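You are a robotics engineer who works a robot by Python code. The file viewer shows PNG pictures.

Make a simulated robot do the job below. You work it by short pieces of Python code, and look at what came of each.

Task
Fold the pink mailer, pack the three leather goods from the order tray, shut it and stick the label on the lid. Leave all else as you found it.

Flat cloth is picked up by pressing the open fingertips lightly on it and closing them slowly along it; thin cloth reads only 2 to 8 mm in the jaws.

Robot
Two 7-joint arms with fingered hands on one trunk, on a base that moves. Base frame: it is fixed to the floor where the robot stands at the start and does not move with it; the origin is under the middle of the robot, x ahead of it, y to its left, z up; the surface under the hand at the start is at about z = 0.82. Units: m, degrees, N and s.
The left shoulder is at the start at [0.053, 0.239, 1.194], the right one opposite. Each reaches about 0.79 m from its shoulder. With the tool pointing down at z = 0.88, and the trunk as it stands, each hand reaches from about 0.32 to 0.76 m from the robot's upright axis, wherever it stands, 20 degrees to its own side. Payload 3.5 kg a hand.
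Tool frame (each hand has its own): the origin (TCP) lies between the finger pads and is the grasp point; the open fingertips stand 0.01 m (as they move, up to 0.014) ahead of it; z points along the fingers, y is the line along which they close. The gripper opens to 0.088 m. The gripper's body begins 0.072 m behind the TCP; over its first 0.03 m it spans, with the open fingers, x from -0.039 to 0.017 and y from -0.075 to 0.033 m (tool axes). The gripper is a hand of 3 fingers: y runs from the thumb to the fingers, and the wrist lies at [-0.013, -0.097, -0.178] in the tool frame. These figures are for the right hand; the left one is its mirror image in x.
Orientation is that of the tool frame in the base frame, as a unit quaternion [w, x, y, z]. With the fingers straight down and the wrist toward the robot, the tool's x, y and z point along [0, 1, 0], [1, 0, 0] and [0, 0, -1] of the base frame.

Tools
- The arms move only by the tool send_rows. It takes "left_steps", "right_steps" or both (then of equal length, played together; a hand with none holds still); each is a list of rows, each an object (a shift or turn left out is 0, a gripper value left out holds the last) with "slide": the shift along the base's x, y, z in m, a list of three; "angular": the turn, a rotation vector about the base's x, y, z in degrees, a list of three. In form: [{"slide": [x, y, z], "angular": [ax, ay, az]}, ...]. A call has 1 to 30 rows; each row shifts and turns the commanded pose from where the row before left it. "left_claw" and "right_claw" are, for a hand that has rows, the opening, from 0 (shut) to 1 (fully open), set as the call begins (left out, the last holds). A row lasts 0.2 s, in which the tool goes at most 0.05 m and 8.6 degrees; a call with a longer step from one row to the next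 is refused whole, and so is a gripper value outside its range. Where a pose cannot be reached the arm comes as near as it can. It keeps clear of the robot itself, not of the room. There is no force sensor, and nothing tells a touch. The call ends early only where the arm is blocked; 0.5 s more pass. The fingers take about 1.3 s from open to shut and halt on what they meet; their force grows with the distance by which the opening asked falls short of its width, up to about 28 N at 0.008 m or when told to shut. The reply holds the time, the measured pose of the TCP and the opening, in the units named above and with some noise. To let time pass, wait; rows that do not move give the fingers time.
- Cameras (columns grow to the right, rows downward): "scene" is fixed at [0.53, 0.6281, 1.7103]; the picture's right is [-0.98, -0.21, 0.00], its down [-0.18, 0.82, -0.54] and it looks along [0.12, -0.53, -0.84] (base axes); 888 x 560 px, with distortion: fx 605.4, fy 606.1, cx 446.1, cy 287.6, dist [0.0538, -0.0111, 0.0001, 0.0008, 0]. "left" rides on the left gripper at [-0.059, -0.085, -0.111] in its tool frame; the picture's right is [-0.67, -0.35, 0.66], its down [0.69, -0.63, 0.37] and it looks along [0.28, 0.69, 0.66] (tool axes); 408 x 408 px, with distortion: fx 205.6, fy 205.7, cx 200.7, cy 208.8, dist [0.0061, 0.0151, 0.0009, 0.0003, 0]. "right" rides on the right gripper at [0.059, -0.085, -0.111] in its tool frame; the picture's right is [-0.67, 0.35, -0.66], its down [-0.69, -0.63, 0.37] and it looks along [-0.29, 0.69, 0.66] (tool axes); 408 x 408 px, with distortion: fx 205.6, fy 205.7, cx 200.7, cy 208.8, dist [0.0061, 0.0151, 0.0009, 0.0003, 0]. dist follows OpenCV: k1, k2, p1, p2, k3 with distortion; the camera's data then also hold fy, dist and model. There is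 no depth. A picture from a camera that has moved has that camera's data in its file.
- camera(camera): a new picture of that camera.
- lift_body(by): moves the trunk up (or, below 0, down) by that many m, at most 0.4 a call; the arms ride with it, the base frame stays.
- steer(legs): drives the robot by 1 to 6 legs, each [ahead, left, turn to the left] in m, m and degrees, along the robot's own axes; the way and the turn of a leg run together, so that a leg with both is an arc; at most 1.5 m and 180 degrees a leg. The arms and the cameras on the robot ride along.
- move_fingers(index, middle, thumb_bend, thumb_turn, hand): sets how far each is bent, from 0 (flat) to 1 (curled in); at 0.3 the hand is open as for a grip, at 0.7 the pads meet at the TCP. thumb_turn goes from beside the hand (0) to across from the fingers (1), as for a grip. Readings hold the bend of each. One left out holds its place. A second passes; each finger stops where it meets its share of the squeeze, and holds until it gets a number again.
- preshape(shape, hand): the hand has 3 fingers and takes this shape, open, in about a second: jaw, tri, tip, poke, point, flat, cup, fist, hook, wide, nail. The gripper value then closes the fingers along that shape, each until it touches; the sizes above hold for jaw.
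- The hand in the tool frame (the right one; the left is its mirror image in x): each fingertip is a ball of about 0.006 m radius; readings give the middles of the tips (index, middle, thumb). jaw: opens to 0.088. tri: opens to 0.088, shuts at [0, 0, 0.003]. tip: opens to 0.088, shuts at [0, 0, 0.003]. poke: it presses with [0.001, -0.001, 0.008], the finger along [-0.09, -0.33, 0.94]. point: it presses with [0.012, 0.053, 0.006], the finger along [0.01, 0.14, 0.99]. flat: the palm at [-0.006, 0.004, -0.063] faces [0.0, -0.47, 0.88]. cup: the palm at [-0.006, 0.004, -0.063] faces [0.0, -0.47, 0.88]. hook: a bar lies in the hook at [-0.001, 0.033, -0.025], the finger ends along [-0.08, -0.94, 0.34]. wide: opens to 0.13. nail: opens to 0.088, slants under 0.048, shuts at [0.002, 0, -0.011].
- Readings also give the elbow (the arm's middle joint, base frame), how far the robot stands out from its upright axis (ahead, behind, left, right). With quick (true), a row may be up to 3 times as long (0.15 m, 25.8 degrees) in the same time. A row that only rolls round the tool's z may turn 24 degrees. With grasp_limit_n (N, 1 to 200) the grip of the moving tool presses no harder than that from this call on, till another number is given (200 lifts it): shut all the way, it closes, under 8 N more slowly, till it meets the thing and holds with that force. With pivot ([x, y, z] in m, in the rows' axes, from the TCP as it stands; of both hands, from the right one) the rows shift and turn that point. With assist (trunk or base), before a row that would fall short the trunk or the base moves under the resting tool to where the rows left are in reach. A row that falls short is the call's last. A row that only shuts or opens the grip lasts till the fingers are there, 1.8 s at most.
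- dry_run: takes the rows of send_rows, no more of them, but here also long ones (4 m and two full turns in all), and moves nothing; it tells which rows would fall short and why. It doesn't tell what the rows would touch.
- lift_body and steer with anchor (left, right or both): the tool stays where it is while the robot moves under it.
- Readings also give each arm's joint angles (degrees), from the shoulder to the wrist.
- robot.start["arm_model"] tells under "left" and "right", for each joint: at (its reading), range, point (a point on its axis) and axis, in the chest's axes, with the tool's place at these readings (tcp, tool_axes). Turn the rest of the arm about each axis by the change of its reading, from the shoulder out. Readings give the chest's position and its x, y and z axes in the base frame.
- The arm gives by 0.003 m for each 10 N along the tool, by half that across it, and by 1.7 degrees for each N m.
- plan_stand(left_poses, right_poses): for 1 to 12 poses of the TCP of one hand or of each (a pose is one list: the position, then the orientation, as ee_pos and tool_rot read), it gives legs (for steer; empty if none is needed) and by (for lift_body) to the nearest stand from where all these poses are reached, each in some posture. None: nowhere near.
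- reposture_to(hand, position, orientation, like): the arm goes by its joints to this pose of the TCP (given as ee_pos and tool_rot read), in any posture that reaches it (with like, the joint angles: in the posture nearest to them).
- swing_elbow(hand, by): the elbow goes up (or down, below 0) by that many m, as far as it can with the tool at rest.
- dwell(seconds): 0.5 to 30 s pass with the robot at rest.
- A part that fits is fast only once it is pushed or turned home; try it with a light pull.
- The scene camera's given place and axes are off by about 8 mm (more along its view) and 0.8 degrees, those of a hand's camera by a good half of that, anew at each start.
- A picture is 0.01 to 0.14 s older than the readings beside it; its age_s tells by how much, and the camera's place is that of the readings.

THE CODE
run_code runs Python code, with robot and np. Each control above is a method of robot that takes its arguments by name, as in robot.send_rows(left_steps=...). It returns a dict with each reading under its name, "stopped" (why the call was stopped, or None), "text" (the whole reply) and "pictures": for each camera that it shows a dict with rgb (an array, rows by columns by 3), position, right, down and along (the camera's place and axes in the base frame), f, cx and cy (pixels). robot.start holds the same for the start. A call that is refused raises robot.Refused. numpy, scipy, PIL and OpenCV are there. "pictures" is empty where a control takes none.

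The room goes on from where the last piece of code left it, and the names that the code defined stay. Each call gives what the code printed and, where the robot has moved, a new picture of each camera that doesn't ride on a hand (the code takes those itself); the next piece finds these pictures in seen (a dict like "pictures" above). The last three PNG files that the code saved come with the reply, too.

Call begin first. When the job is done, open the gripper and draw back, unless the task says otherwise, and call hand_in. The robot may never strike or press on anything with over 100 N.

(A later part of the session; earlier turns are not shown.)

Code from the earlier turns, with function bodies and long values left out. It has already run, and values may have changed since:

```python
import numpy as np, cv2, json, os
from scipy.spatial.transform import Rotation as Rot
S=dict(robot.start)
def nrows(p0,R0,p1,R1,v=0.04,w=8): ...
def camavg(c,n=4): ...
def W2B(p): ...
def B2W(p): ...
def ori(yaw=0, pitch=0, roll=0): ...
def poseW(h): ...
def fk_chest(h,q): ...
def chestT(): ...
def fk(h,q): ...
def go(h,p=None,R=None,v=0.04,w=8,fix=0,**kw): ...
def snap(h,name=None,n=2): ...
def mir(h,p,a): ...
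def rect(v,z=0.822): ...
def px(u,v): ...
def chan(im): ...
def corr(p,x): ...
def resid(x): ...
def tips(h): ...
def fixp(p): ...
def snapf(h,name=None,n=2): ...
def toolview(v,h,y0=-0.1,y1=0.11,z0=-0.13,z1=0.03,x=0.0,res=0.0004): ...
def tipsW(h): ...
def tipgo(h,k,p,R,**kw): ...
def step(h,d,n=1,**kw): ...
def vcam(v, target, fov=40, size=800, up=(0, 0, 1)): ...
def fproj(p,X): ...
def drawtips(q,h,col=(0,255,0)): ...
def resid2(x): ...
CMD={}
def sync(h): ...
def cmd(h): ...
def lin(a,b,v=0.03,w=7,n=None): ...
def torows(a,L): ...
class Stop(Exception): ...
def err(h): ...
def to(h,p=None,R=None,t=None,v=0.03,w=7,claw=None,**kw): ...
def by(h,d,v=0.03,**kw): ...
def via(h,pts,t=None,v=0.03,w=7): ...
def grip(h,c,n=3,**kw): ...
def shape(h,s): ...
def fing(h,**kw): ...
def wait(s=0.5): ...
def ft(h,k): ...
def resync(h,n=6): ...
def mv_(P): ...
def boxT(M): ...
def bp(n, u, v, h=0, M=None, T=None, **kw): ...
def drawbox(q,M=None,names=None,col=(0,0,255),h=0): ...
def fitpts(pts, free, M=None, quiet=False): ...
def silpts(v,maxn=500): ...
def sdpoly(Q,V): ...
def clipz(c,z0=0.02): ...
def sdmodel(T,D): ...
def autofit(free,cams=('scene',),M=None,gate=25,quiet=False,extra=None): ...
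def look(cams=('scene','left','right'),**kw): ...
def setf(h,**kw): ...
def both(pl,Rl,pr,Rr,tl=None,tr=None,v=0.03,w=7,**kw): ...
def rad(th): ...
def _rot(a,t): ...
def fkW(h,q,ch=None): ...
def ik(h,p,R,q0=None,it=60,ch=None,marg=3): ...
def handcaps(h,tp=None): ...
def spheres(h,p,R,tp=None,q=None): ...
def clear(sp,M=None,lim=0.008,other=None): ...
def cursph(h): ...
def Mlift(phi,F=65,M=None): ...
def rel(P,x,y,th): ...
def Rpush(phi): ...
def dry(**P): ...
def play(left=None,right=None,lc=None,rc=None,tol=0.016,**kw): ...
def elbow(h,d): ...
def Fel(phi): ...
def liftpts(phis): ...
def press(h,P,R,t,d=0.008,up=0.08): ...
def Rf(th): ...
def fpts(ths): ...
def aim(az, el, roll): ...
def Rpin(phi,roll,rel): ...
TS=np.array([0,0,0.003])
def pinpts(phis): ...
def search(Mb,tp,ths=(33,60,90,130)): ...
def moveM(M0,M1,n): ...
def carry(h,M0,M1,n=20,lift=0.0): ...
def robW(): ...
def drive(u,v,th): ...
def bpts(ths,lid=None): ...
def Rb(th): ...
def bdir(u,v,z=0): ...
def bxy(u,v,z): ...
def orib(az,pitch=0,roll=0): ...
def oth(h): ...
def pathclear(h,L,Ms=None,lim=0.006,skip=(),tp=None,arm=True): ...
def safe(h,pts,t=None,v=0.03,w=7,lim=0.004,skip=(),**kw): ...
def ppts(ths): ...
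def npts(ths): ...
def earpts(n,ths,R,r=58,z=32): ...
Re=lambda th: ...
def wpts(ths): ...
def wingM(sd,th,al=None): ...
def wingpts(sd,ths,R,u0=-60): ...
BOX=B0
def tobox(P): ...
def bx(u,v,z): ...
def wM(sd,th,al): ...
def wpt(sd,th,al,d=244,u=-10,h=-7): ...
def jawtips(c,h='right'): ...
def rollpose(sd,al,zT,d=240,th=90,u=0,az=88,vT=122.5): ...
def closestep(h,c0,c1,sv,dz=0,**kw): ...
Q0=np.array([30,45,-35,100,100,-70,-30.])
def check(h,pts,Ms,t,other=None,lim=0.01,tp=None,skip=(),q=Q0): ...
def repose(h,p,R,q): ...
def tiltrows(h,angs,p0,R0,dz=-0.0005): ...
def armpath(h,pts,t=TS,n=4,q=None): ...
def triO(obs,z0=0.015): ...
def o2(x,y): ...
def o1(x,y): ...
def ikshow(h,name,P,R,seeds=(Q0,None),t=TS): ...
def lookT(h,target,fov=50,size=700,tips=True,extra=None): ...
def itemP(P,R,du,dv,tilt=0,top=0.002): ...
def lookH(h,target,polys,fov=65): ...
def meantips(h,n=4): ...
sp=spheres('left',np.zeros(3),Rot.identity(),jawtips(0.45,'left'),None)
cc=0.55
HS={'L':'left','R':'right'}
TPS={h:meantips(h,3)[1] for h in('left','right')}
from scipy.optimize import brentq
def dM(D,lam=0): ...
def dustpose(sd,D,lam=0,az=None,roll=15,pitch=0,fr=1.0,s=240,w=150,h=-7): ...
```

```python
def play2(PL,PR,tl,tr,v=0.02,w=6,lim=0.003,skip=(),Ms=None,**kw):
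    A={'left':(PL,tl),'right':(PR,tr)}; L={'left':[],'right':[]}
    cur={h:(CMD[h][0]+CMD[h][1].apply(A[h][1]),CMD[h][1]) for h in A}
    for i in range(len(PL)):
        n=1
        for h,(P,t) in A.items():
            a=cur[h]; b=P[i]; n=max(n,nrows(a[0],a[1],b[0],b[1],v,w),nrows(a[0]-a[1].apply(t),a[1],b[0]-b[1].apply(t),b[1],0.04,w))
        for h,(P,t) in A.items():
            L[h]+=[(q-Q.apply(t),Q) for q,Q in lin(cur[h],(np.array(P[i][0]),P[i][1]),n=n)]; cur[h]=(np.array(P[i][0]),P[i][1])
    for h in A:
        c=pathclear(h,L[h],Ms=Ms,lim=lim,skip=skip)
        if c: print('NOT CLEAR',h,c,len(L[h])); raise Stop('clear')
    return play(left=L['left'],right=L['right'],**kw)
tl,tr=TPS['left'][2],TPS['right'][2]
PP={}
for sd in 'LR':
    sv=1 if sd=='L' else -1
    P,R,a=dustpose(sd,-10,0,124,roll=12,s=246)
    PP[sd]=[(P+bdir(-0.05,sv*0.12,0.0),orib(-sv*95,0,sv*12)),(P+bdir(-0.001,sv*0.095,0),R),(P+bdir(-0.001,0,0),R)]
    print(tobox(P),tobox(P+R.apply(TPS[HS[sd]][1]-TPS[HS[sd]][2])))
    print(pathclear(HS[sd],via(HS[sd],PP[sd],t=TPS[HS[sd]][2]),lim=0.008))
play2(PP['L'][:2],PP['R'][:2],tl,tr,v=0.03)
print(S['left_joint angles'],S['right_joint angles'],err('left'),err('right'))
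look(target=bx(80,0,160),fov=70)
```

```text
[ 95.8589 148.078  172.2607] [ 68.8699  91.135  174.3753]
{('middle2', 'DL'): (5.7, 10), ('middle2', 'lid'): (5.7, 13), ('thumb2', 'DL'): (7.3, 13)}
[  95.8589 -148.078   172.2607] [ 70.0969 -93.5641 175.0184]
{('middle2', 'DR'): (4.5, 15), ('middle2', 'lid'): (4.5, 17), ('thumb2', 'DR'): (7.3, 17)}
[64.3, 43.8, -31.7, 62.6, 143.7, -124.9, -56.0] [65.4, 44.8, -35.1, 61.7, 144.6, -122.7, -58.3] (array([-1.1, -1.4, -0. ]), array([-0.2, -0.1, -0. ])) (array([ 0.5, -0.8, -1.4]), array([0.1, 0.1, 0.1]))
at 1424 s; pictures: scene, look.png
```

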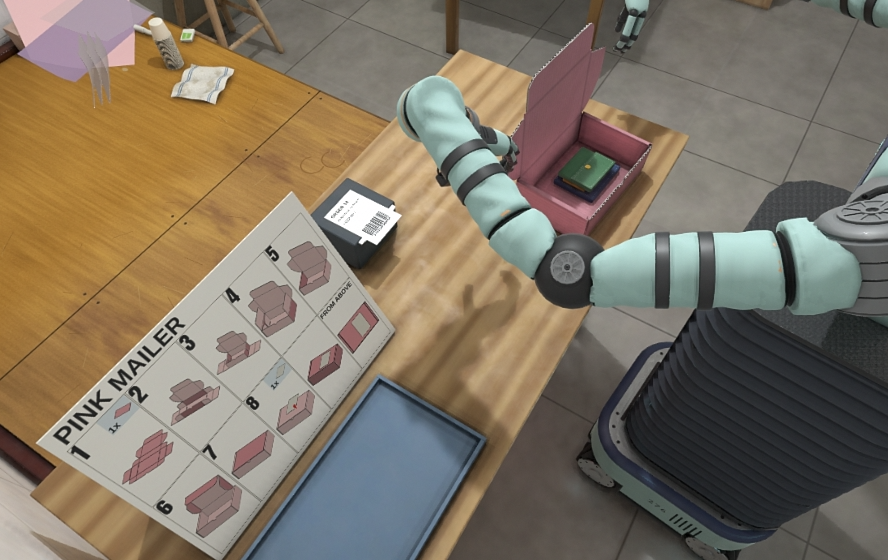

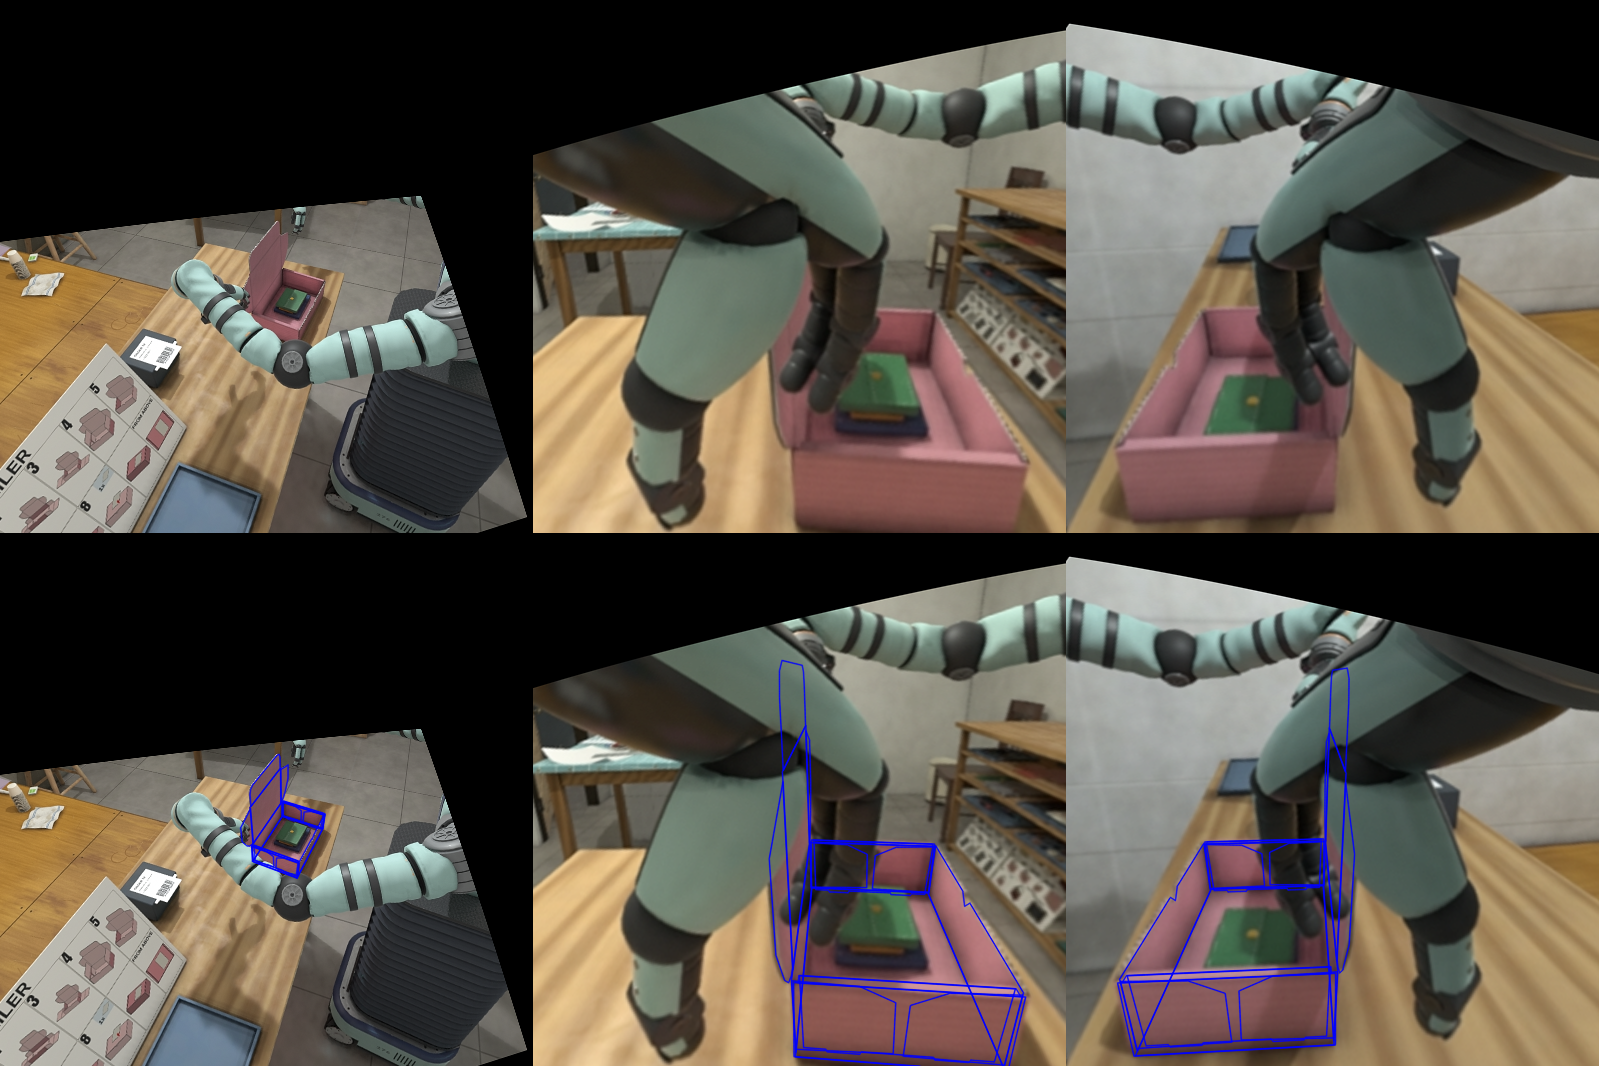

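```python
play2(PP['L'][2:],PP['R'][2:],tl,tr,v=0.015)
Ds=[-3,5,15,25,35,45,52]
PL=[dustpose('L',D,0,None,roll=np.interp(D,[0,50],[12,16]),s=246)[:2] for D in Ds]
PR=[dustpose('R',D,0,None,roll=np.interp(D,[0,50],[12,16]),s=246)[:2] for D in Ds]
play2(PL,PR,tl,tr,v=0.004,w=2.5,skip=('DL','DR','lid'),lim=0.002); wait()
print(err('left'),err('right'),tobox(tipsW('left')).round(),tobox(tipsW('right')).round())
BOX.update(dM(52))
look(target=bx(60,0,160),fov=70)
```

```text
(array([0.9, 0.2, 0.1]), array([ 0.2, -0.1, -0.3])) (array([ 0.3, -2.3, -0.8]), array([ 0.2, -0. ,  0.2])) [[ 60.  83. 173.]
 [ 72.  86. 177.]
 [ 51. 134. 176.]] [[  59.  -87.  171.]
 [  72.  -89.  176.]
 [  52. -135.  174.]]
at 1431 s; pictures: scene, look.png
```

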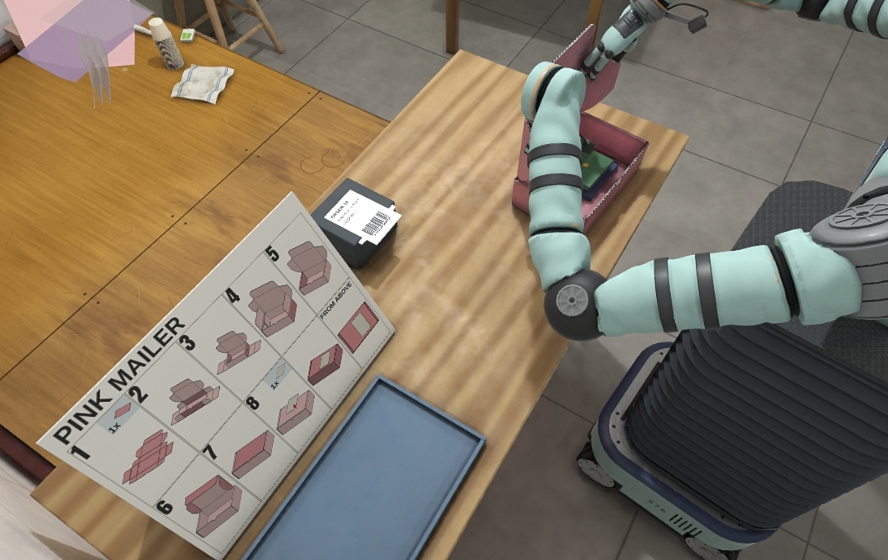

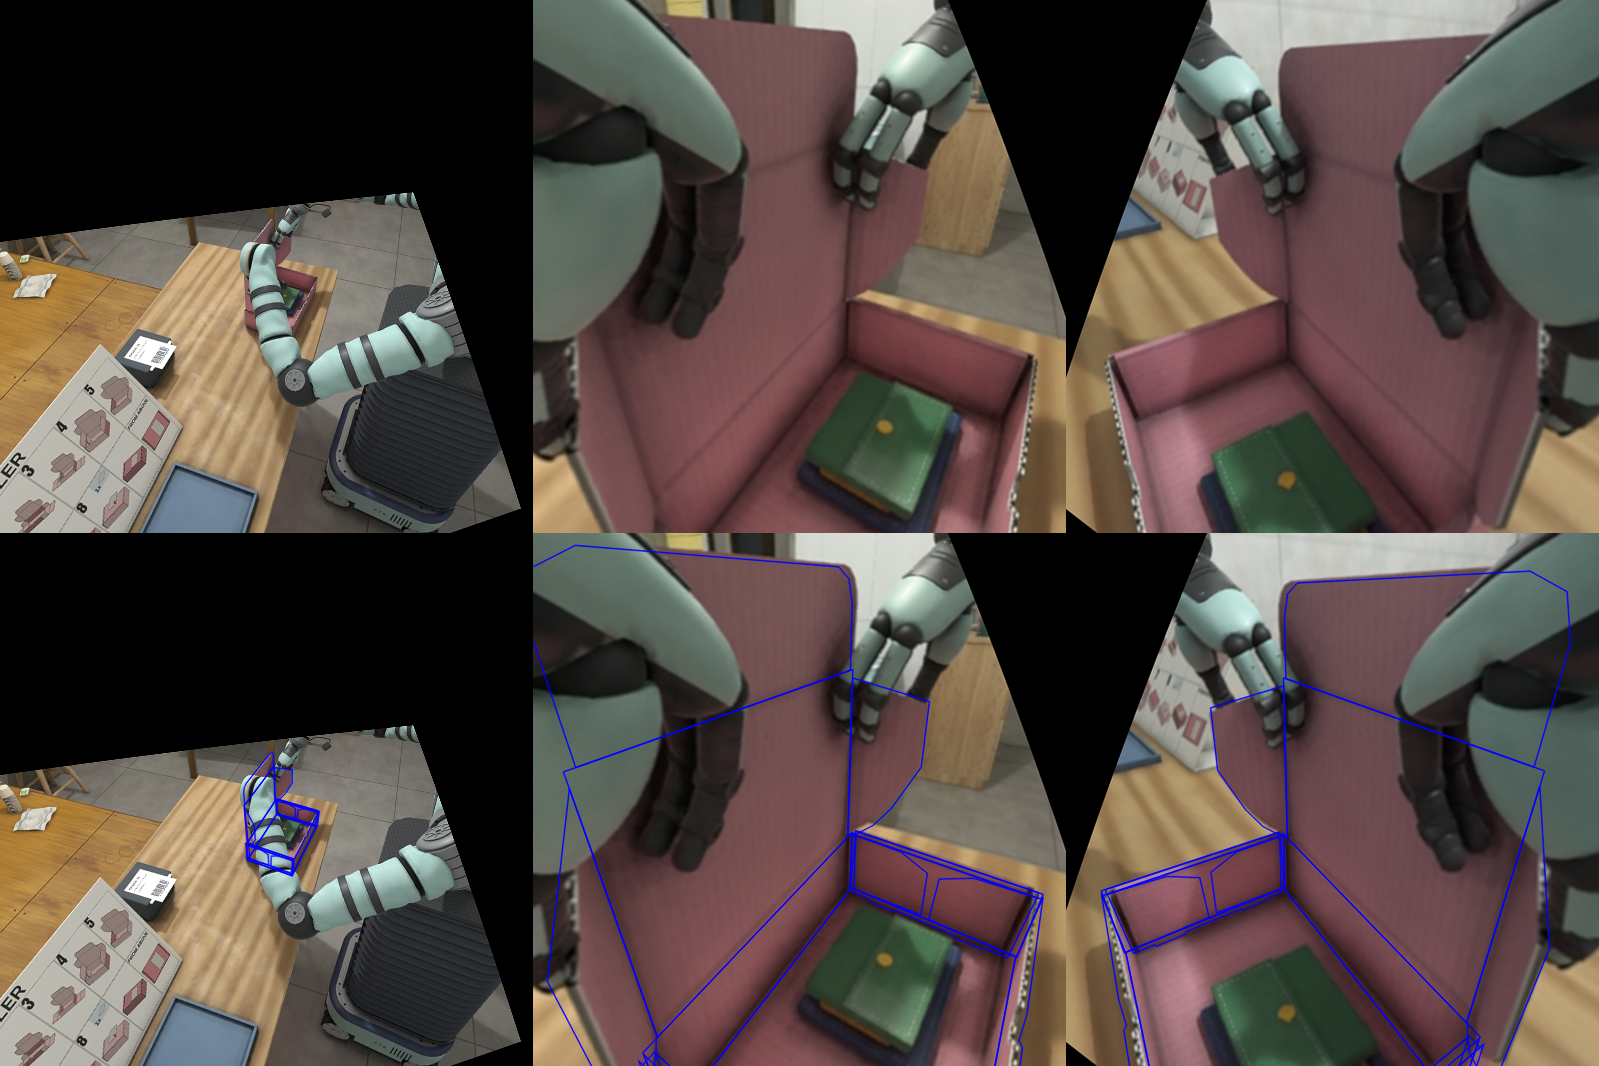

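```python
Ds=[(60,74),(70,75),(80,77),(91,80)]
PL=[dustpose('L',D,0,a,roll=16,s=246)[:2] for D,a in Ds]
PR=[dustpose('R',D,0,a,roll=16,s=246)[:2] for D,a in Ds]
play2(PL,PR,tl,tr,v=0.004,w=2.5,skip=('DL','DR','lid'),lim=0.002); wait()
print(err('left'),err('right'),tobox(tipsW('left')).round(),tobox(tipsW('right')).round(),S['left_gripper_width'],S['right_gripper_width'])
BOX.update(dM(91))
look(target=bx(50,0,130),fov=70)
```

```text
(array([ 0.7, -0.1,  0. ]), array([-0.1,  0.1, -0.2])) (array([-0.5,  0.1, -0.8]), array([0.2, 0.1, 0.1])) [[ 42.  48. 173.]
 [ 54.  50. 177.]
 [ 36. 108. 175.]] [[  39.  -50.  173.]
 [  53.  -52.  177.]
 [  34. -110.  175.]] 0.048 0.0471
at 1435 s; pictures: scene, look.png
```

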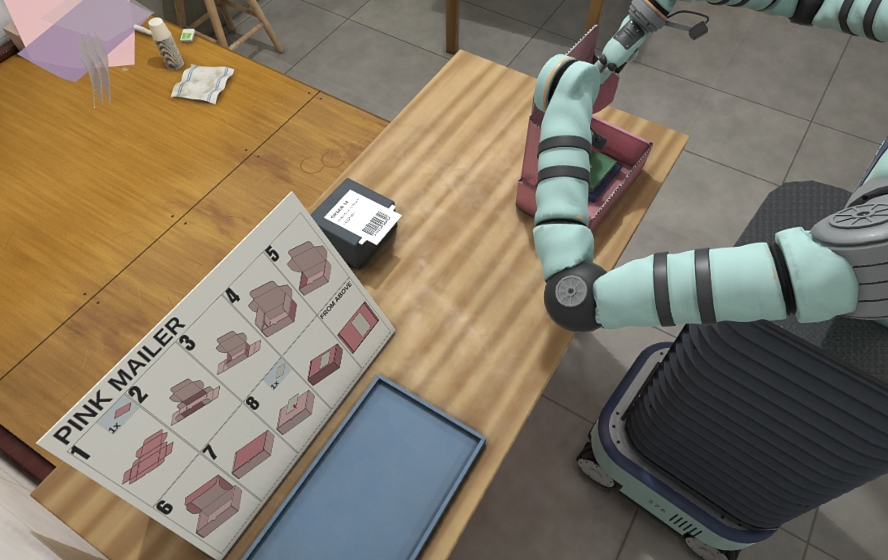

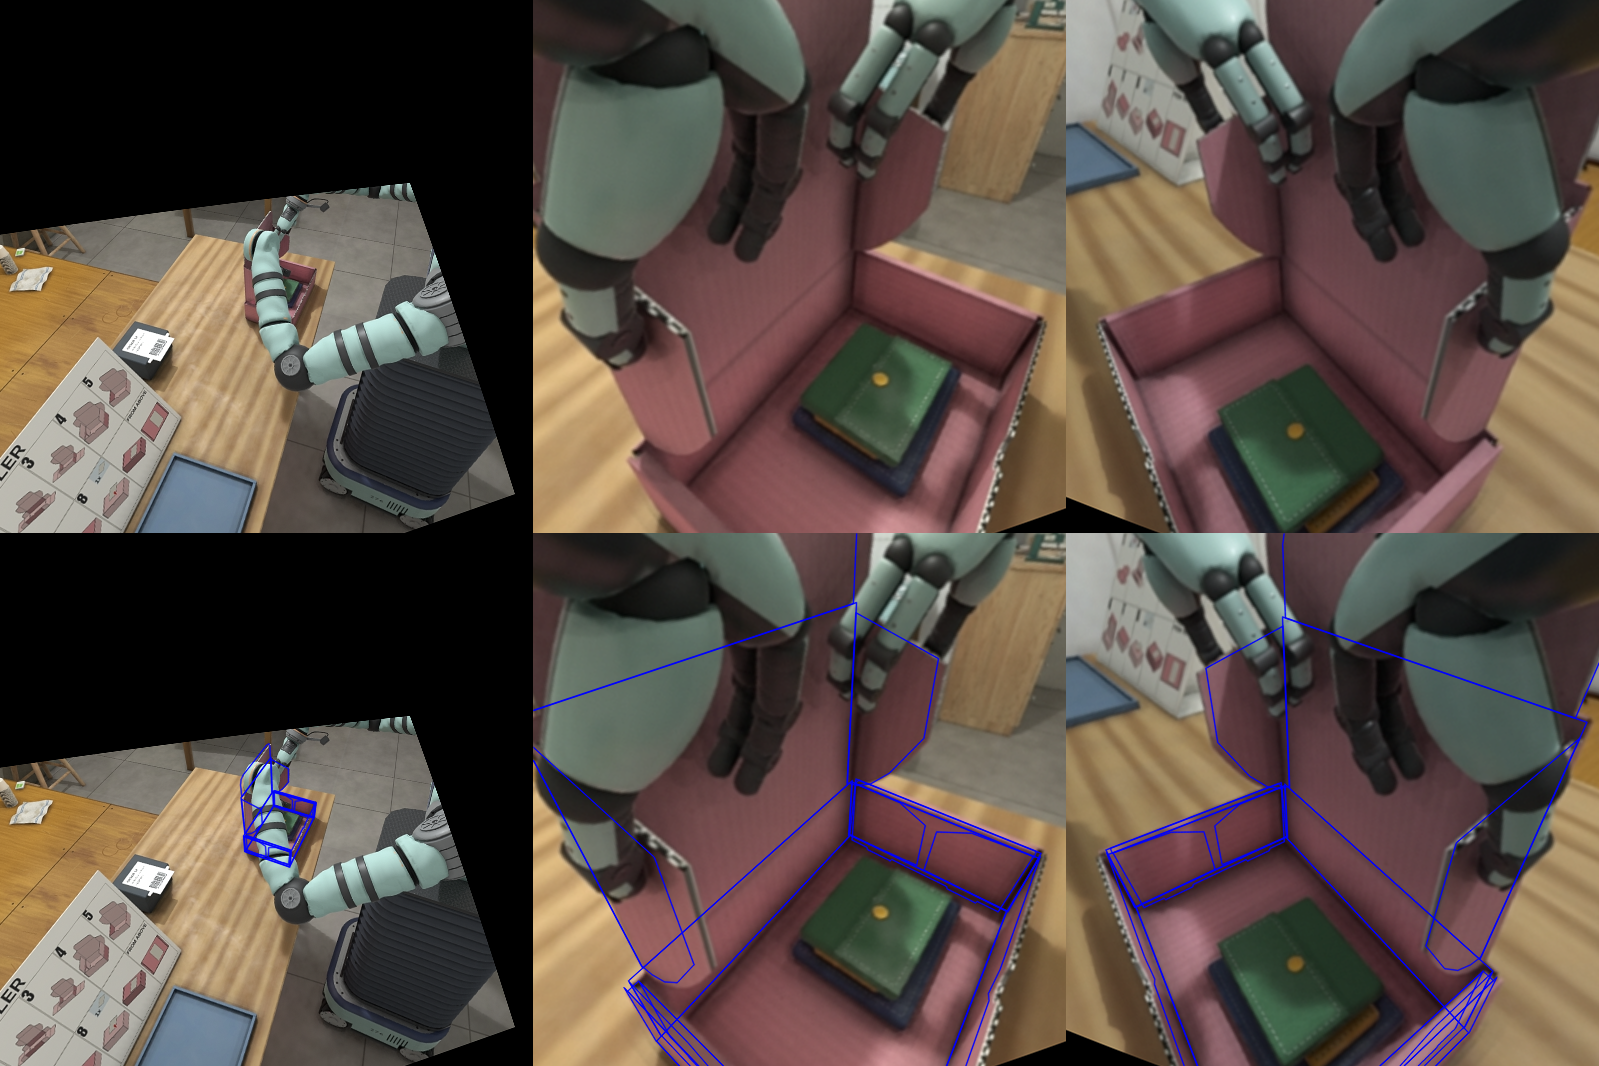

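```python
BOX.update(u=BOX['u']-0.004)
base={h:cmd(h) for h in('left','right')}
def leanpose(h,lam,fr=1.0):
    p,R=base[h]; t=TPS[h][2]; P=p+R.apply(t); c0=bp('lid',141.5,0,0,M=dM(91,0))
    Q=Rot.from_rotvec(bdir(0,-1,0)*np.radians(lam)); Q2=Rot.from_rotvec(bdir(0,-1,0)*np.radians(lam*fr))
    return (Q.apply(P-c0)+c0,Q2*R)
ls=[4,8,12,16,20,25]
play2([leanpose('left',l) for l in ls],[leanpose('right',l) for l in ls],tl,tr,v=0.004,w=2.5,skip=('DL','DR'),lim=0.002,Ms=[dM(91,l) for l in ls]); wait()
print(err('left'),err('right'),tobox(tipsW('left')).round(),tobox(tipsW('right')).round(),S['left_gripper_width'],S['right_gripper_width'])
BOX.update(dM(91,25))
look(target=bx(30,0,100),fov=75)
```

```text
(array([ 0.4, -0.5,  0.4]), array([ 0.1, -0.3, -0.1])) (array([-0.2, -1.5,  1.6]), array([-0.2,  0. ,  0.1])) [[  4.  48. 150.]
 [ 14.  49. 160.]
 [ -2. 108. 150.]] [[   2.  -52.  151.]
 [  13.  -54.  161.]
 [  -4. -111.  151.]] 0.0488 0.0465
at 1438 s; pictures: scene, look.png
```

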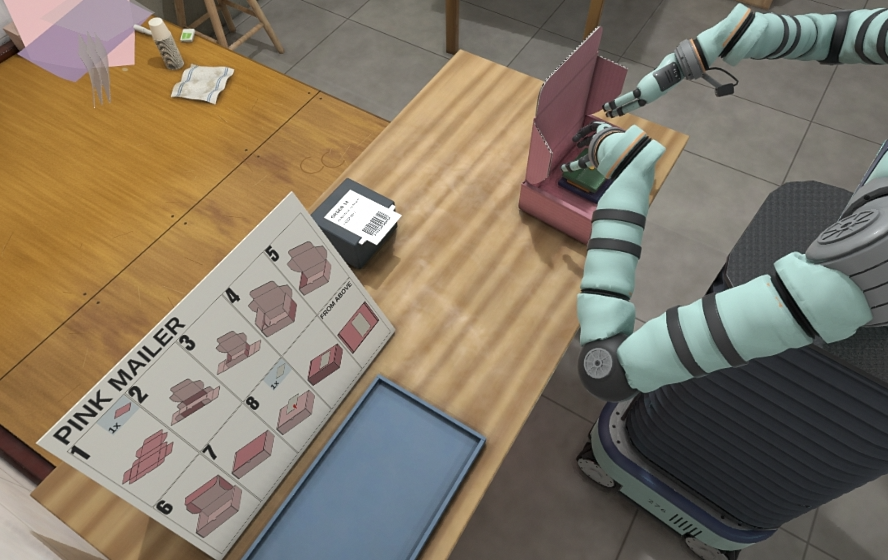

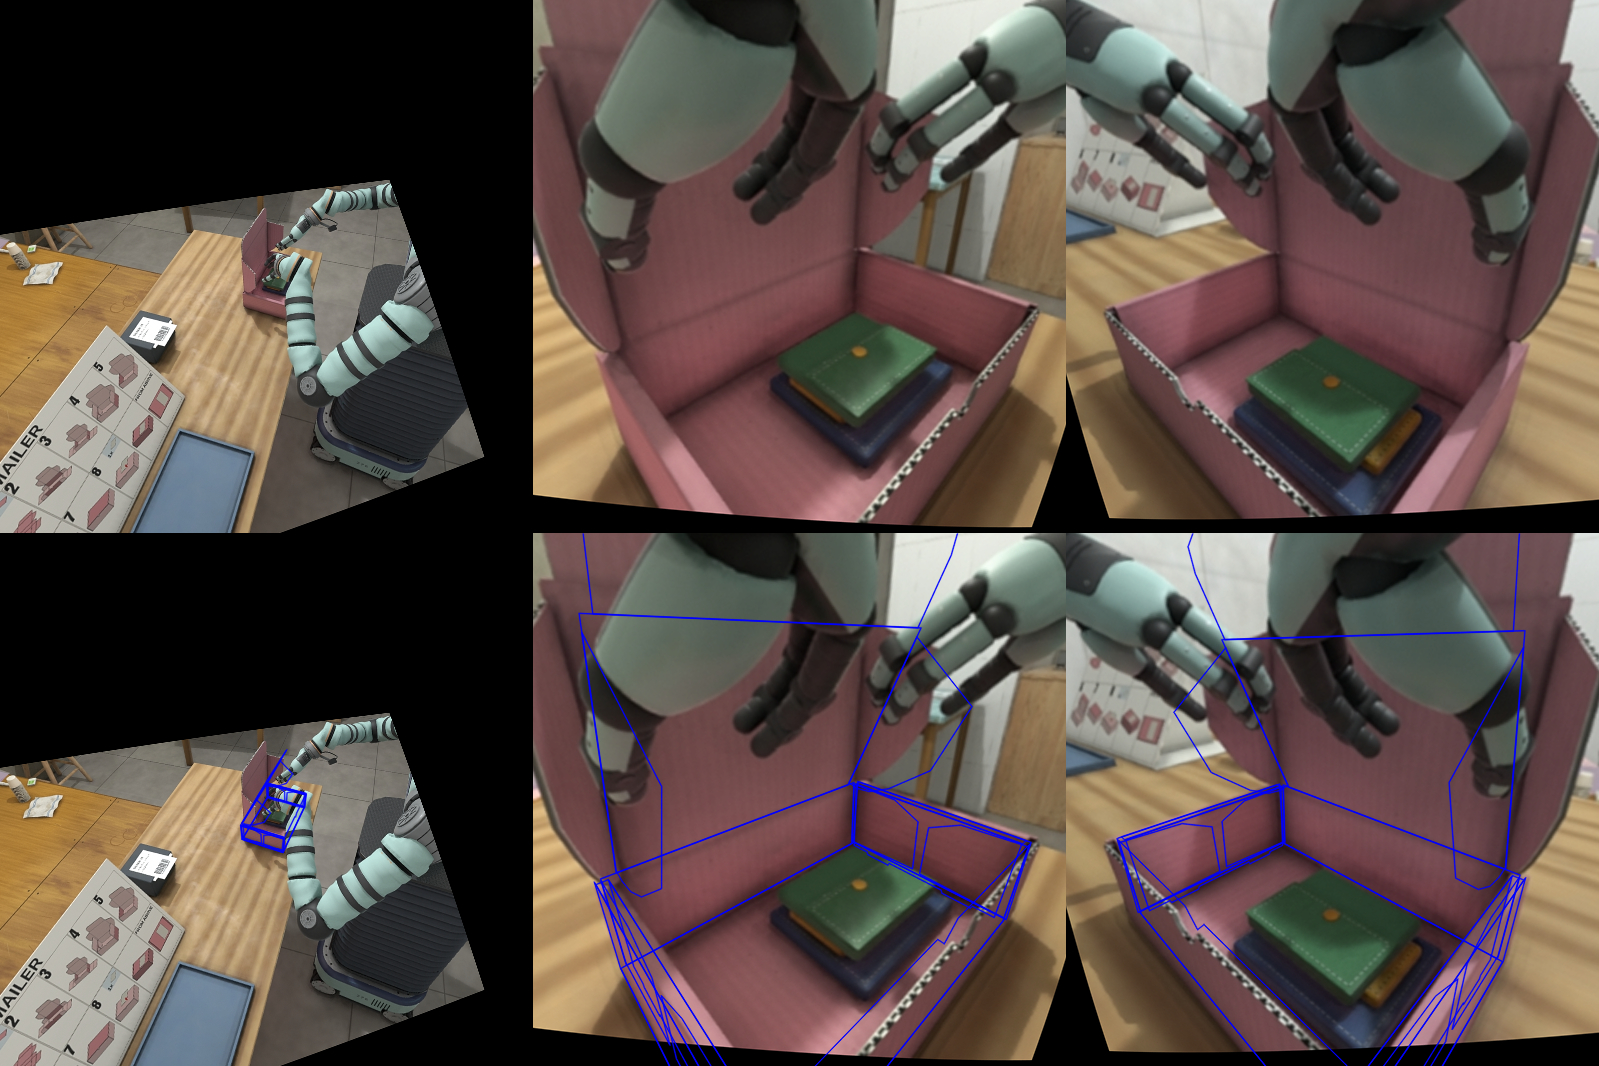

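```python
BOX.update(dM(58,0)); BOX.update(u=BOX['u']-0.003)
PL=[(bx(-30,125,170),orib(-85,0,30)),(bx(-35,200,200),orib(-95,0,20))]
PR=[(bx(-30,-125,170),orib(85,0,-30)),(bx(-35,-200,200),orib(95,0,-20))]
play2(PL,PR,tl,tr,v=0.02)
look(target=bx(40,0,130),fov=65)
r_=autofit(['u','v','yaw','lid','DL','DR','T'],cams=('scene','left','right')); 
BOX.update(r_)
look(target=bx(40,0,130),fov=65,new=False)
```

```text
{'u': -0.0162, 'v': -0.1107, 'yaw': 3.9, 'lid': 2.9, 'DL': 65.0, 'DR': 66.0, 'T': 1.1} sig [0.3 0.2 0.1 0.3 3.7 1.3 0.8] n 569 med 0.43 in2mm 0.98
at 1440 s; pictures: scene, look.png
```

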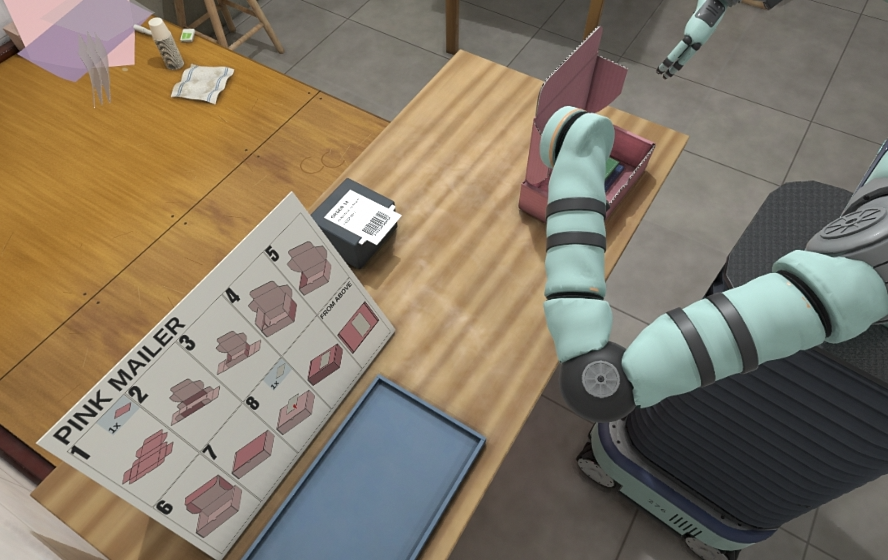

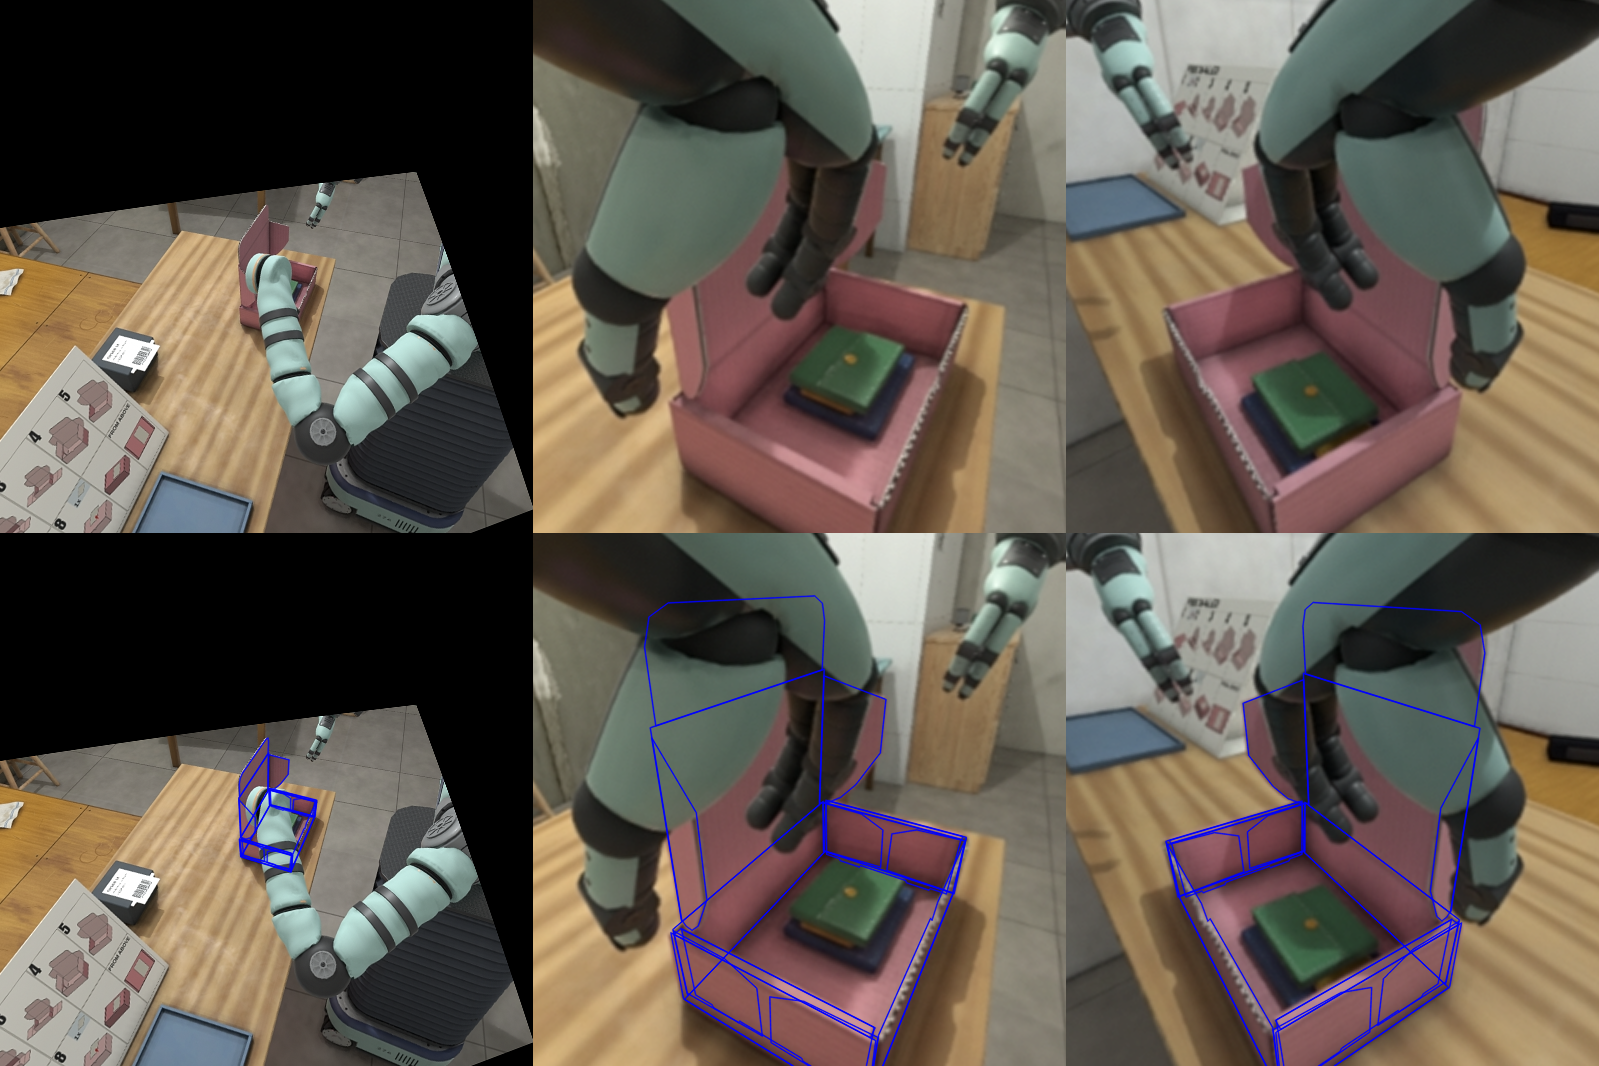

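```python
grip('left',0.33,n=3); grip('right',0.33,n=3)
def pinchpose(sd,D,lam,az,roll=16,s=242,w=144,fr=1.0):
    sv=1 if sd=='L' else -1; M=dM(D,lam)
    Q=Rot.from_rotvec(bdir(0,-1,0)*np.radians(lam*fr))
    return bp('D'+sd,s,sv*w,0,M=M),Q*orib(-sv*az,0,sv*roll)
lam0=BOX['lid']
PP={}
for sd in 'LR':
    sv=1 if sd=='L' else -1
    P,R=pinchpose(sd,65.5,lam0,111)
    d=(bp('D'+sd,242+25,sv*(144+40),0,M=dM(65.5,lam0))-P)
    PP[sd]=[(P+d*1.4,R),(P+d*0.7,R),(P,R)]
    print(pathclear(HS[sd],via(HS[sd],PP[sd],t=TS),lim=0.012))
    q=None
    for D,lam,az in [(80,3,100),(91,3,89),(91,25,89),(91,55,89)]:
        P,R=pinchpose(sd,D,lam,az); p=P-R.apply(TS); q,e=ik(HS[sd],p,R,q)
        print(sd,tobox(P).round(),q.round(),round(e,3),{k:v for k,v in clear(spheres(HS[sd],p,R,jawtips(0.02,HS[sd]),q),dM(D,lam),0.015).items() if k[1]!='D'+sd})
play2(PP['L'],PP['R'],TS,TS,v=0.015); wait()
look(target=bx(40,0,130),fov=75)
```

```text
{}
L [ 36. 111. 168.] [ 53.  45. -34. 101. 108. -87. -28.] 0.0 {}
L [ 35. 103. 168.] [ 53.  45. -35. 106.  98. -83. -15.] 0.0 {}
L [  1. 103. 146.] [ 35.  45. -33. 126.  65. -72. -18.] 0.0 {}
L [-28. 103.  97.] [  8.  37. -36. 128.  13. -38. -40.] 0.0 {}
{}
R [  36. -111.  168.] [ 56.  48. -37.  98. 113. -84. -34.] 0.0 {}
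R [  35. -103.  168.] [ 55.  48. -39. 104. 102. -79. -21.] 0.0 {}
R [   1. -103.  146.] [ 37.  49. -35. 124.  68. -66. -23.] 0.0 {}
R [ -28. -103.   97.] [  9.  40. -35. 127.  19. -33. -45.] 0.0 {}
at 1446 s; pictures: scene, look.png
```

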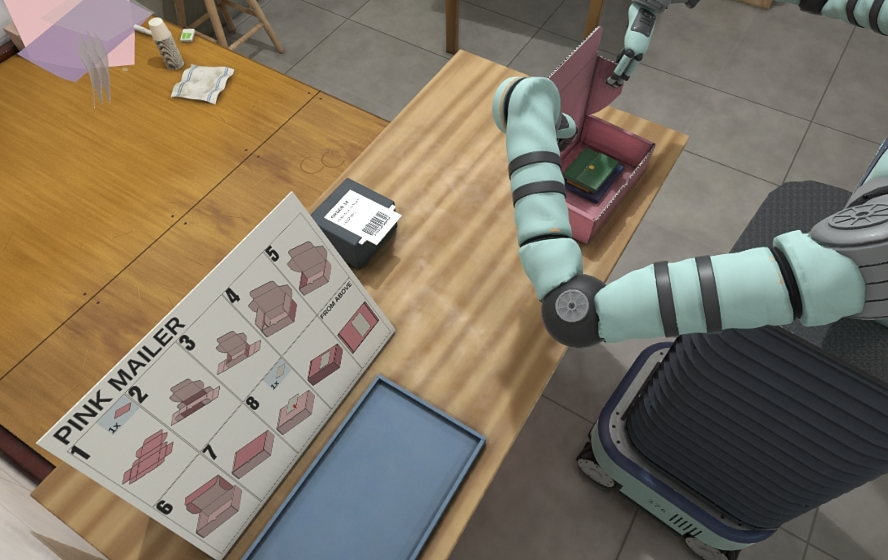

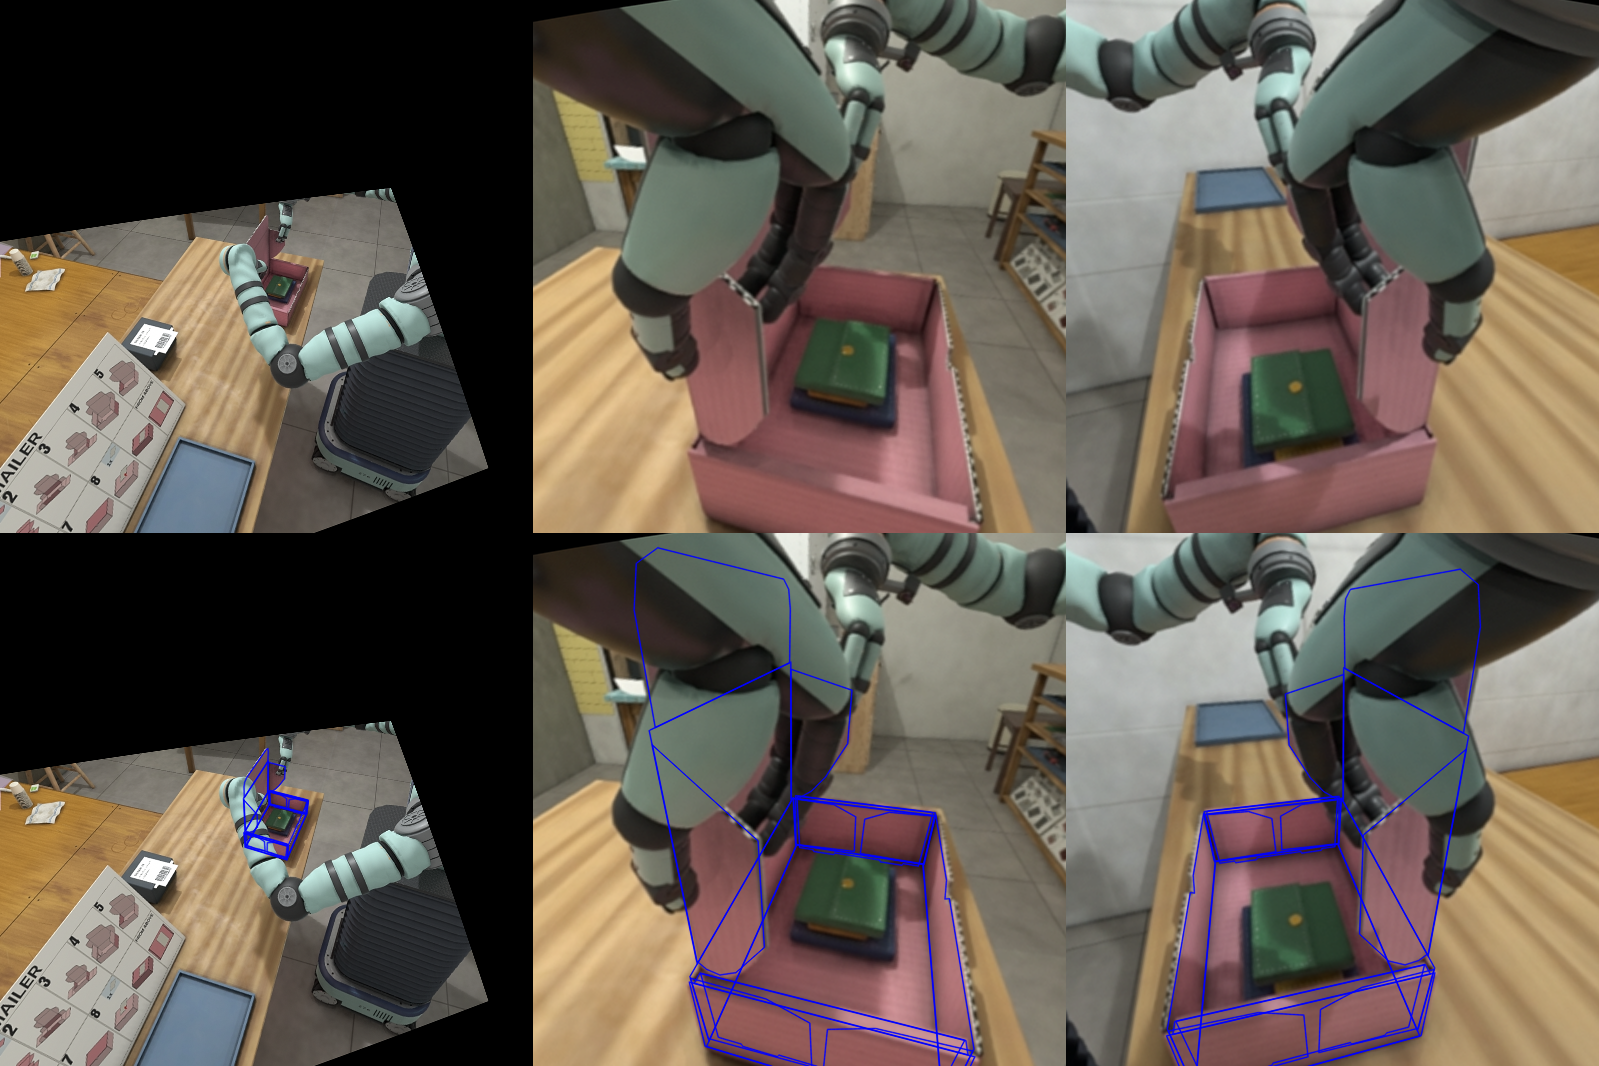

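```python
play(left=[CMD['left']]*4,right=[CMD['right']]*4,lc=0.0,rc=0.0,grasp_limit_n=200)
print(S['left_gripper_width'],S['right_gripper_width'])
seq=[(74,lam0,104),(82,lam0,97),(91,lam0,89),(91,8,89),(91,14,89),(91,22,89)]
play2([pinchpose('L',*a) for a in seq],[pinchpose('R',*a) for a in seq],TS,TS,v=0.004,w=2.5,skip=('DL','DR'),lim=0.002,Ms=[dM(a[0],a[1]) for a in seq]); wait()
print(err('left'),err('right'),S['left_gripper_width'],S['right_gripper_width'])
BOX.update(dM(91,22))
look(target=bx(30,0,100),fov=75)
```

```text
0.0001 0.0001
(array([ 0.3, -0.6,  1.7]), array([0.2, 0.1, 0.1])) (array([-1.1, -0.1,  0.4]), array([ 0.3, -0.3,  0.2])) 0.0001 0.0001
at 1454 s; pictures: scene, look.png
```

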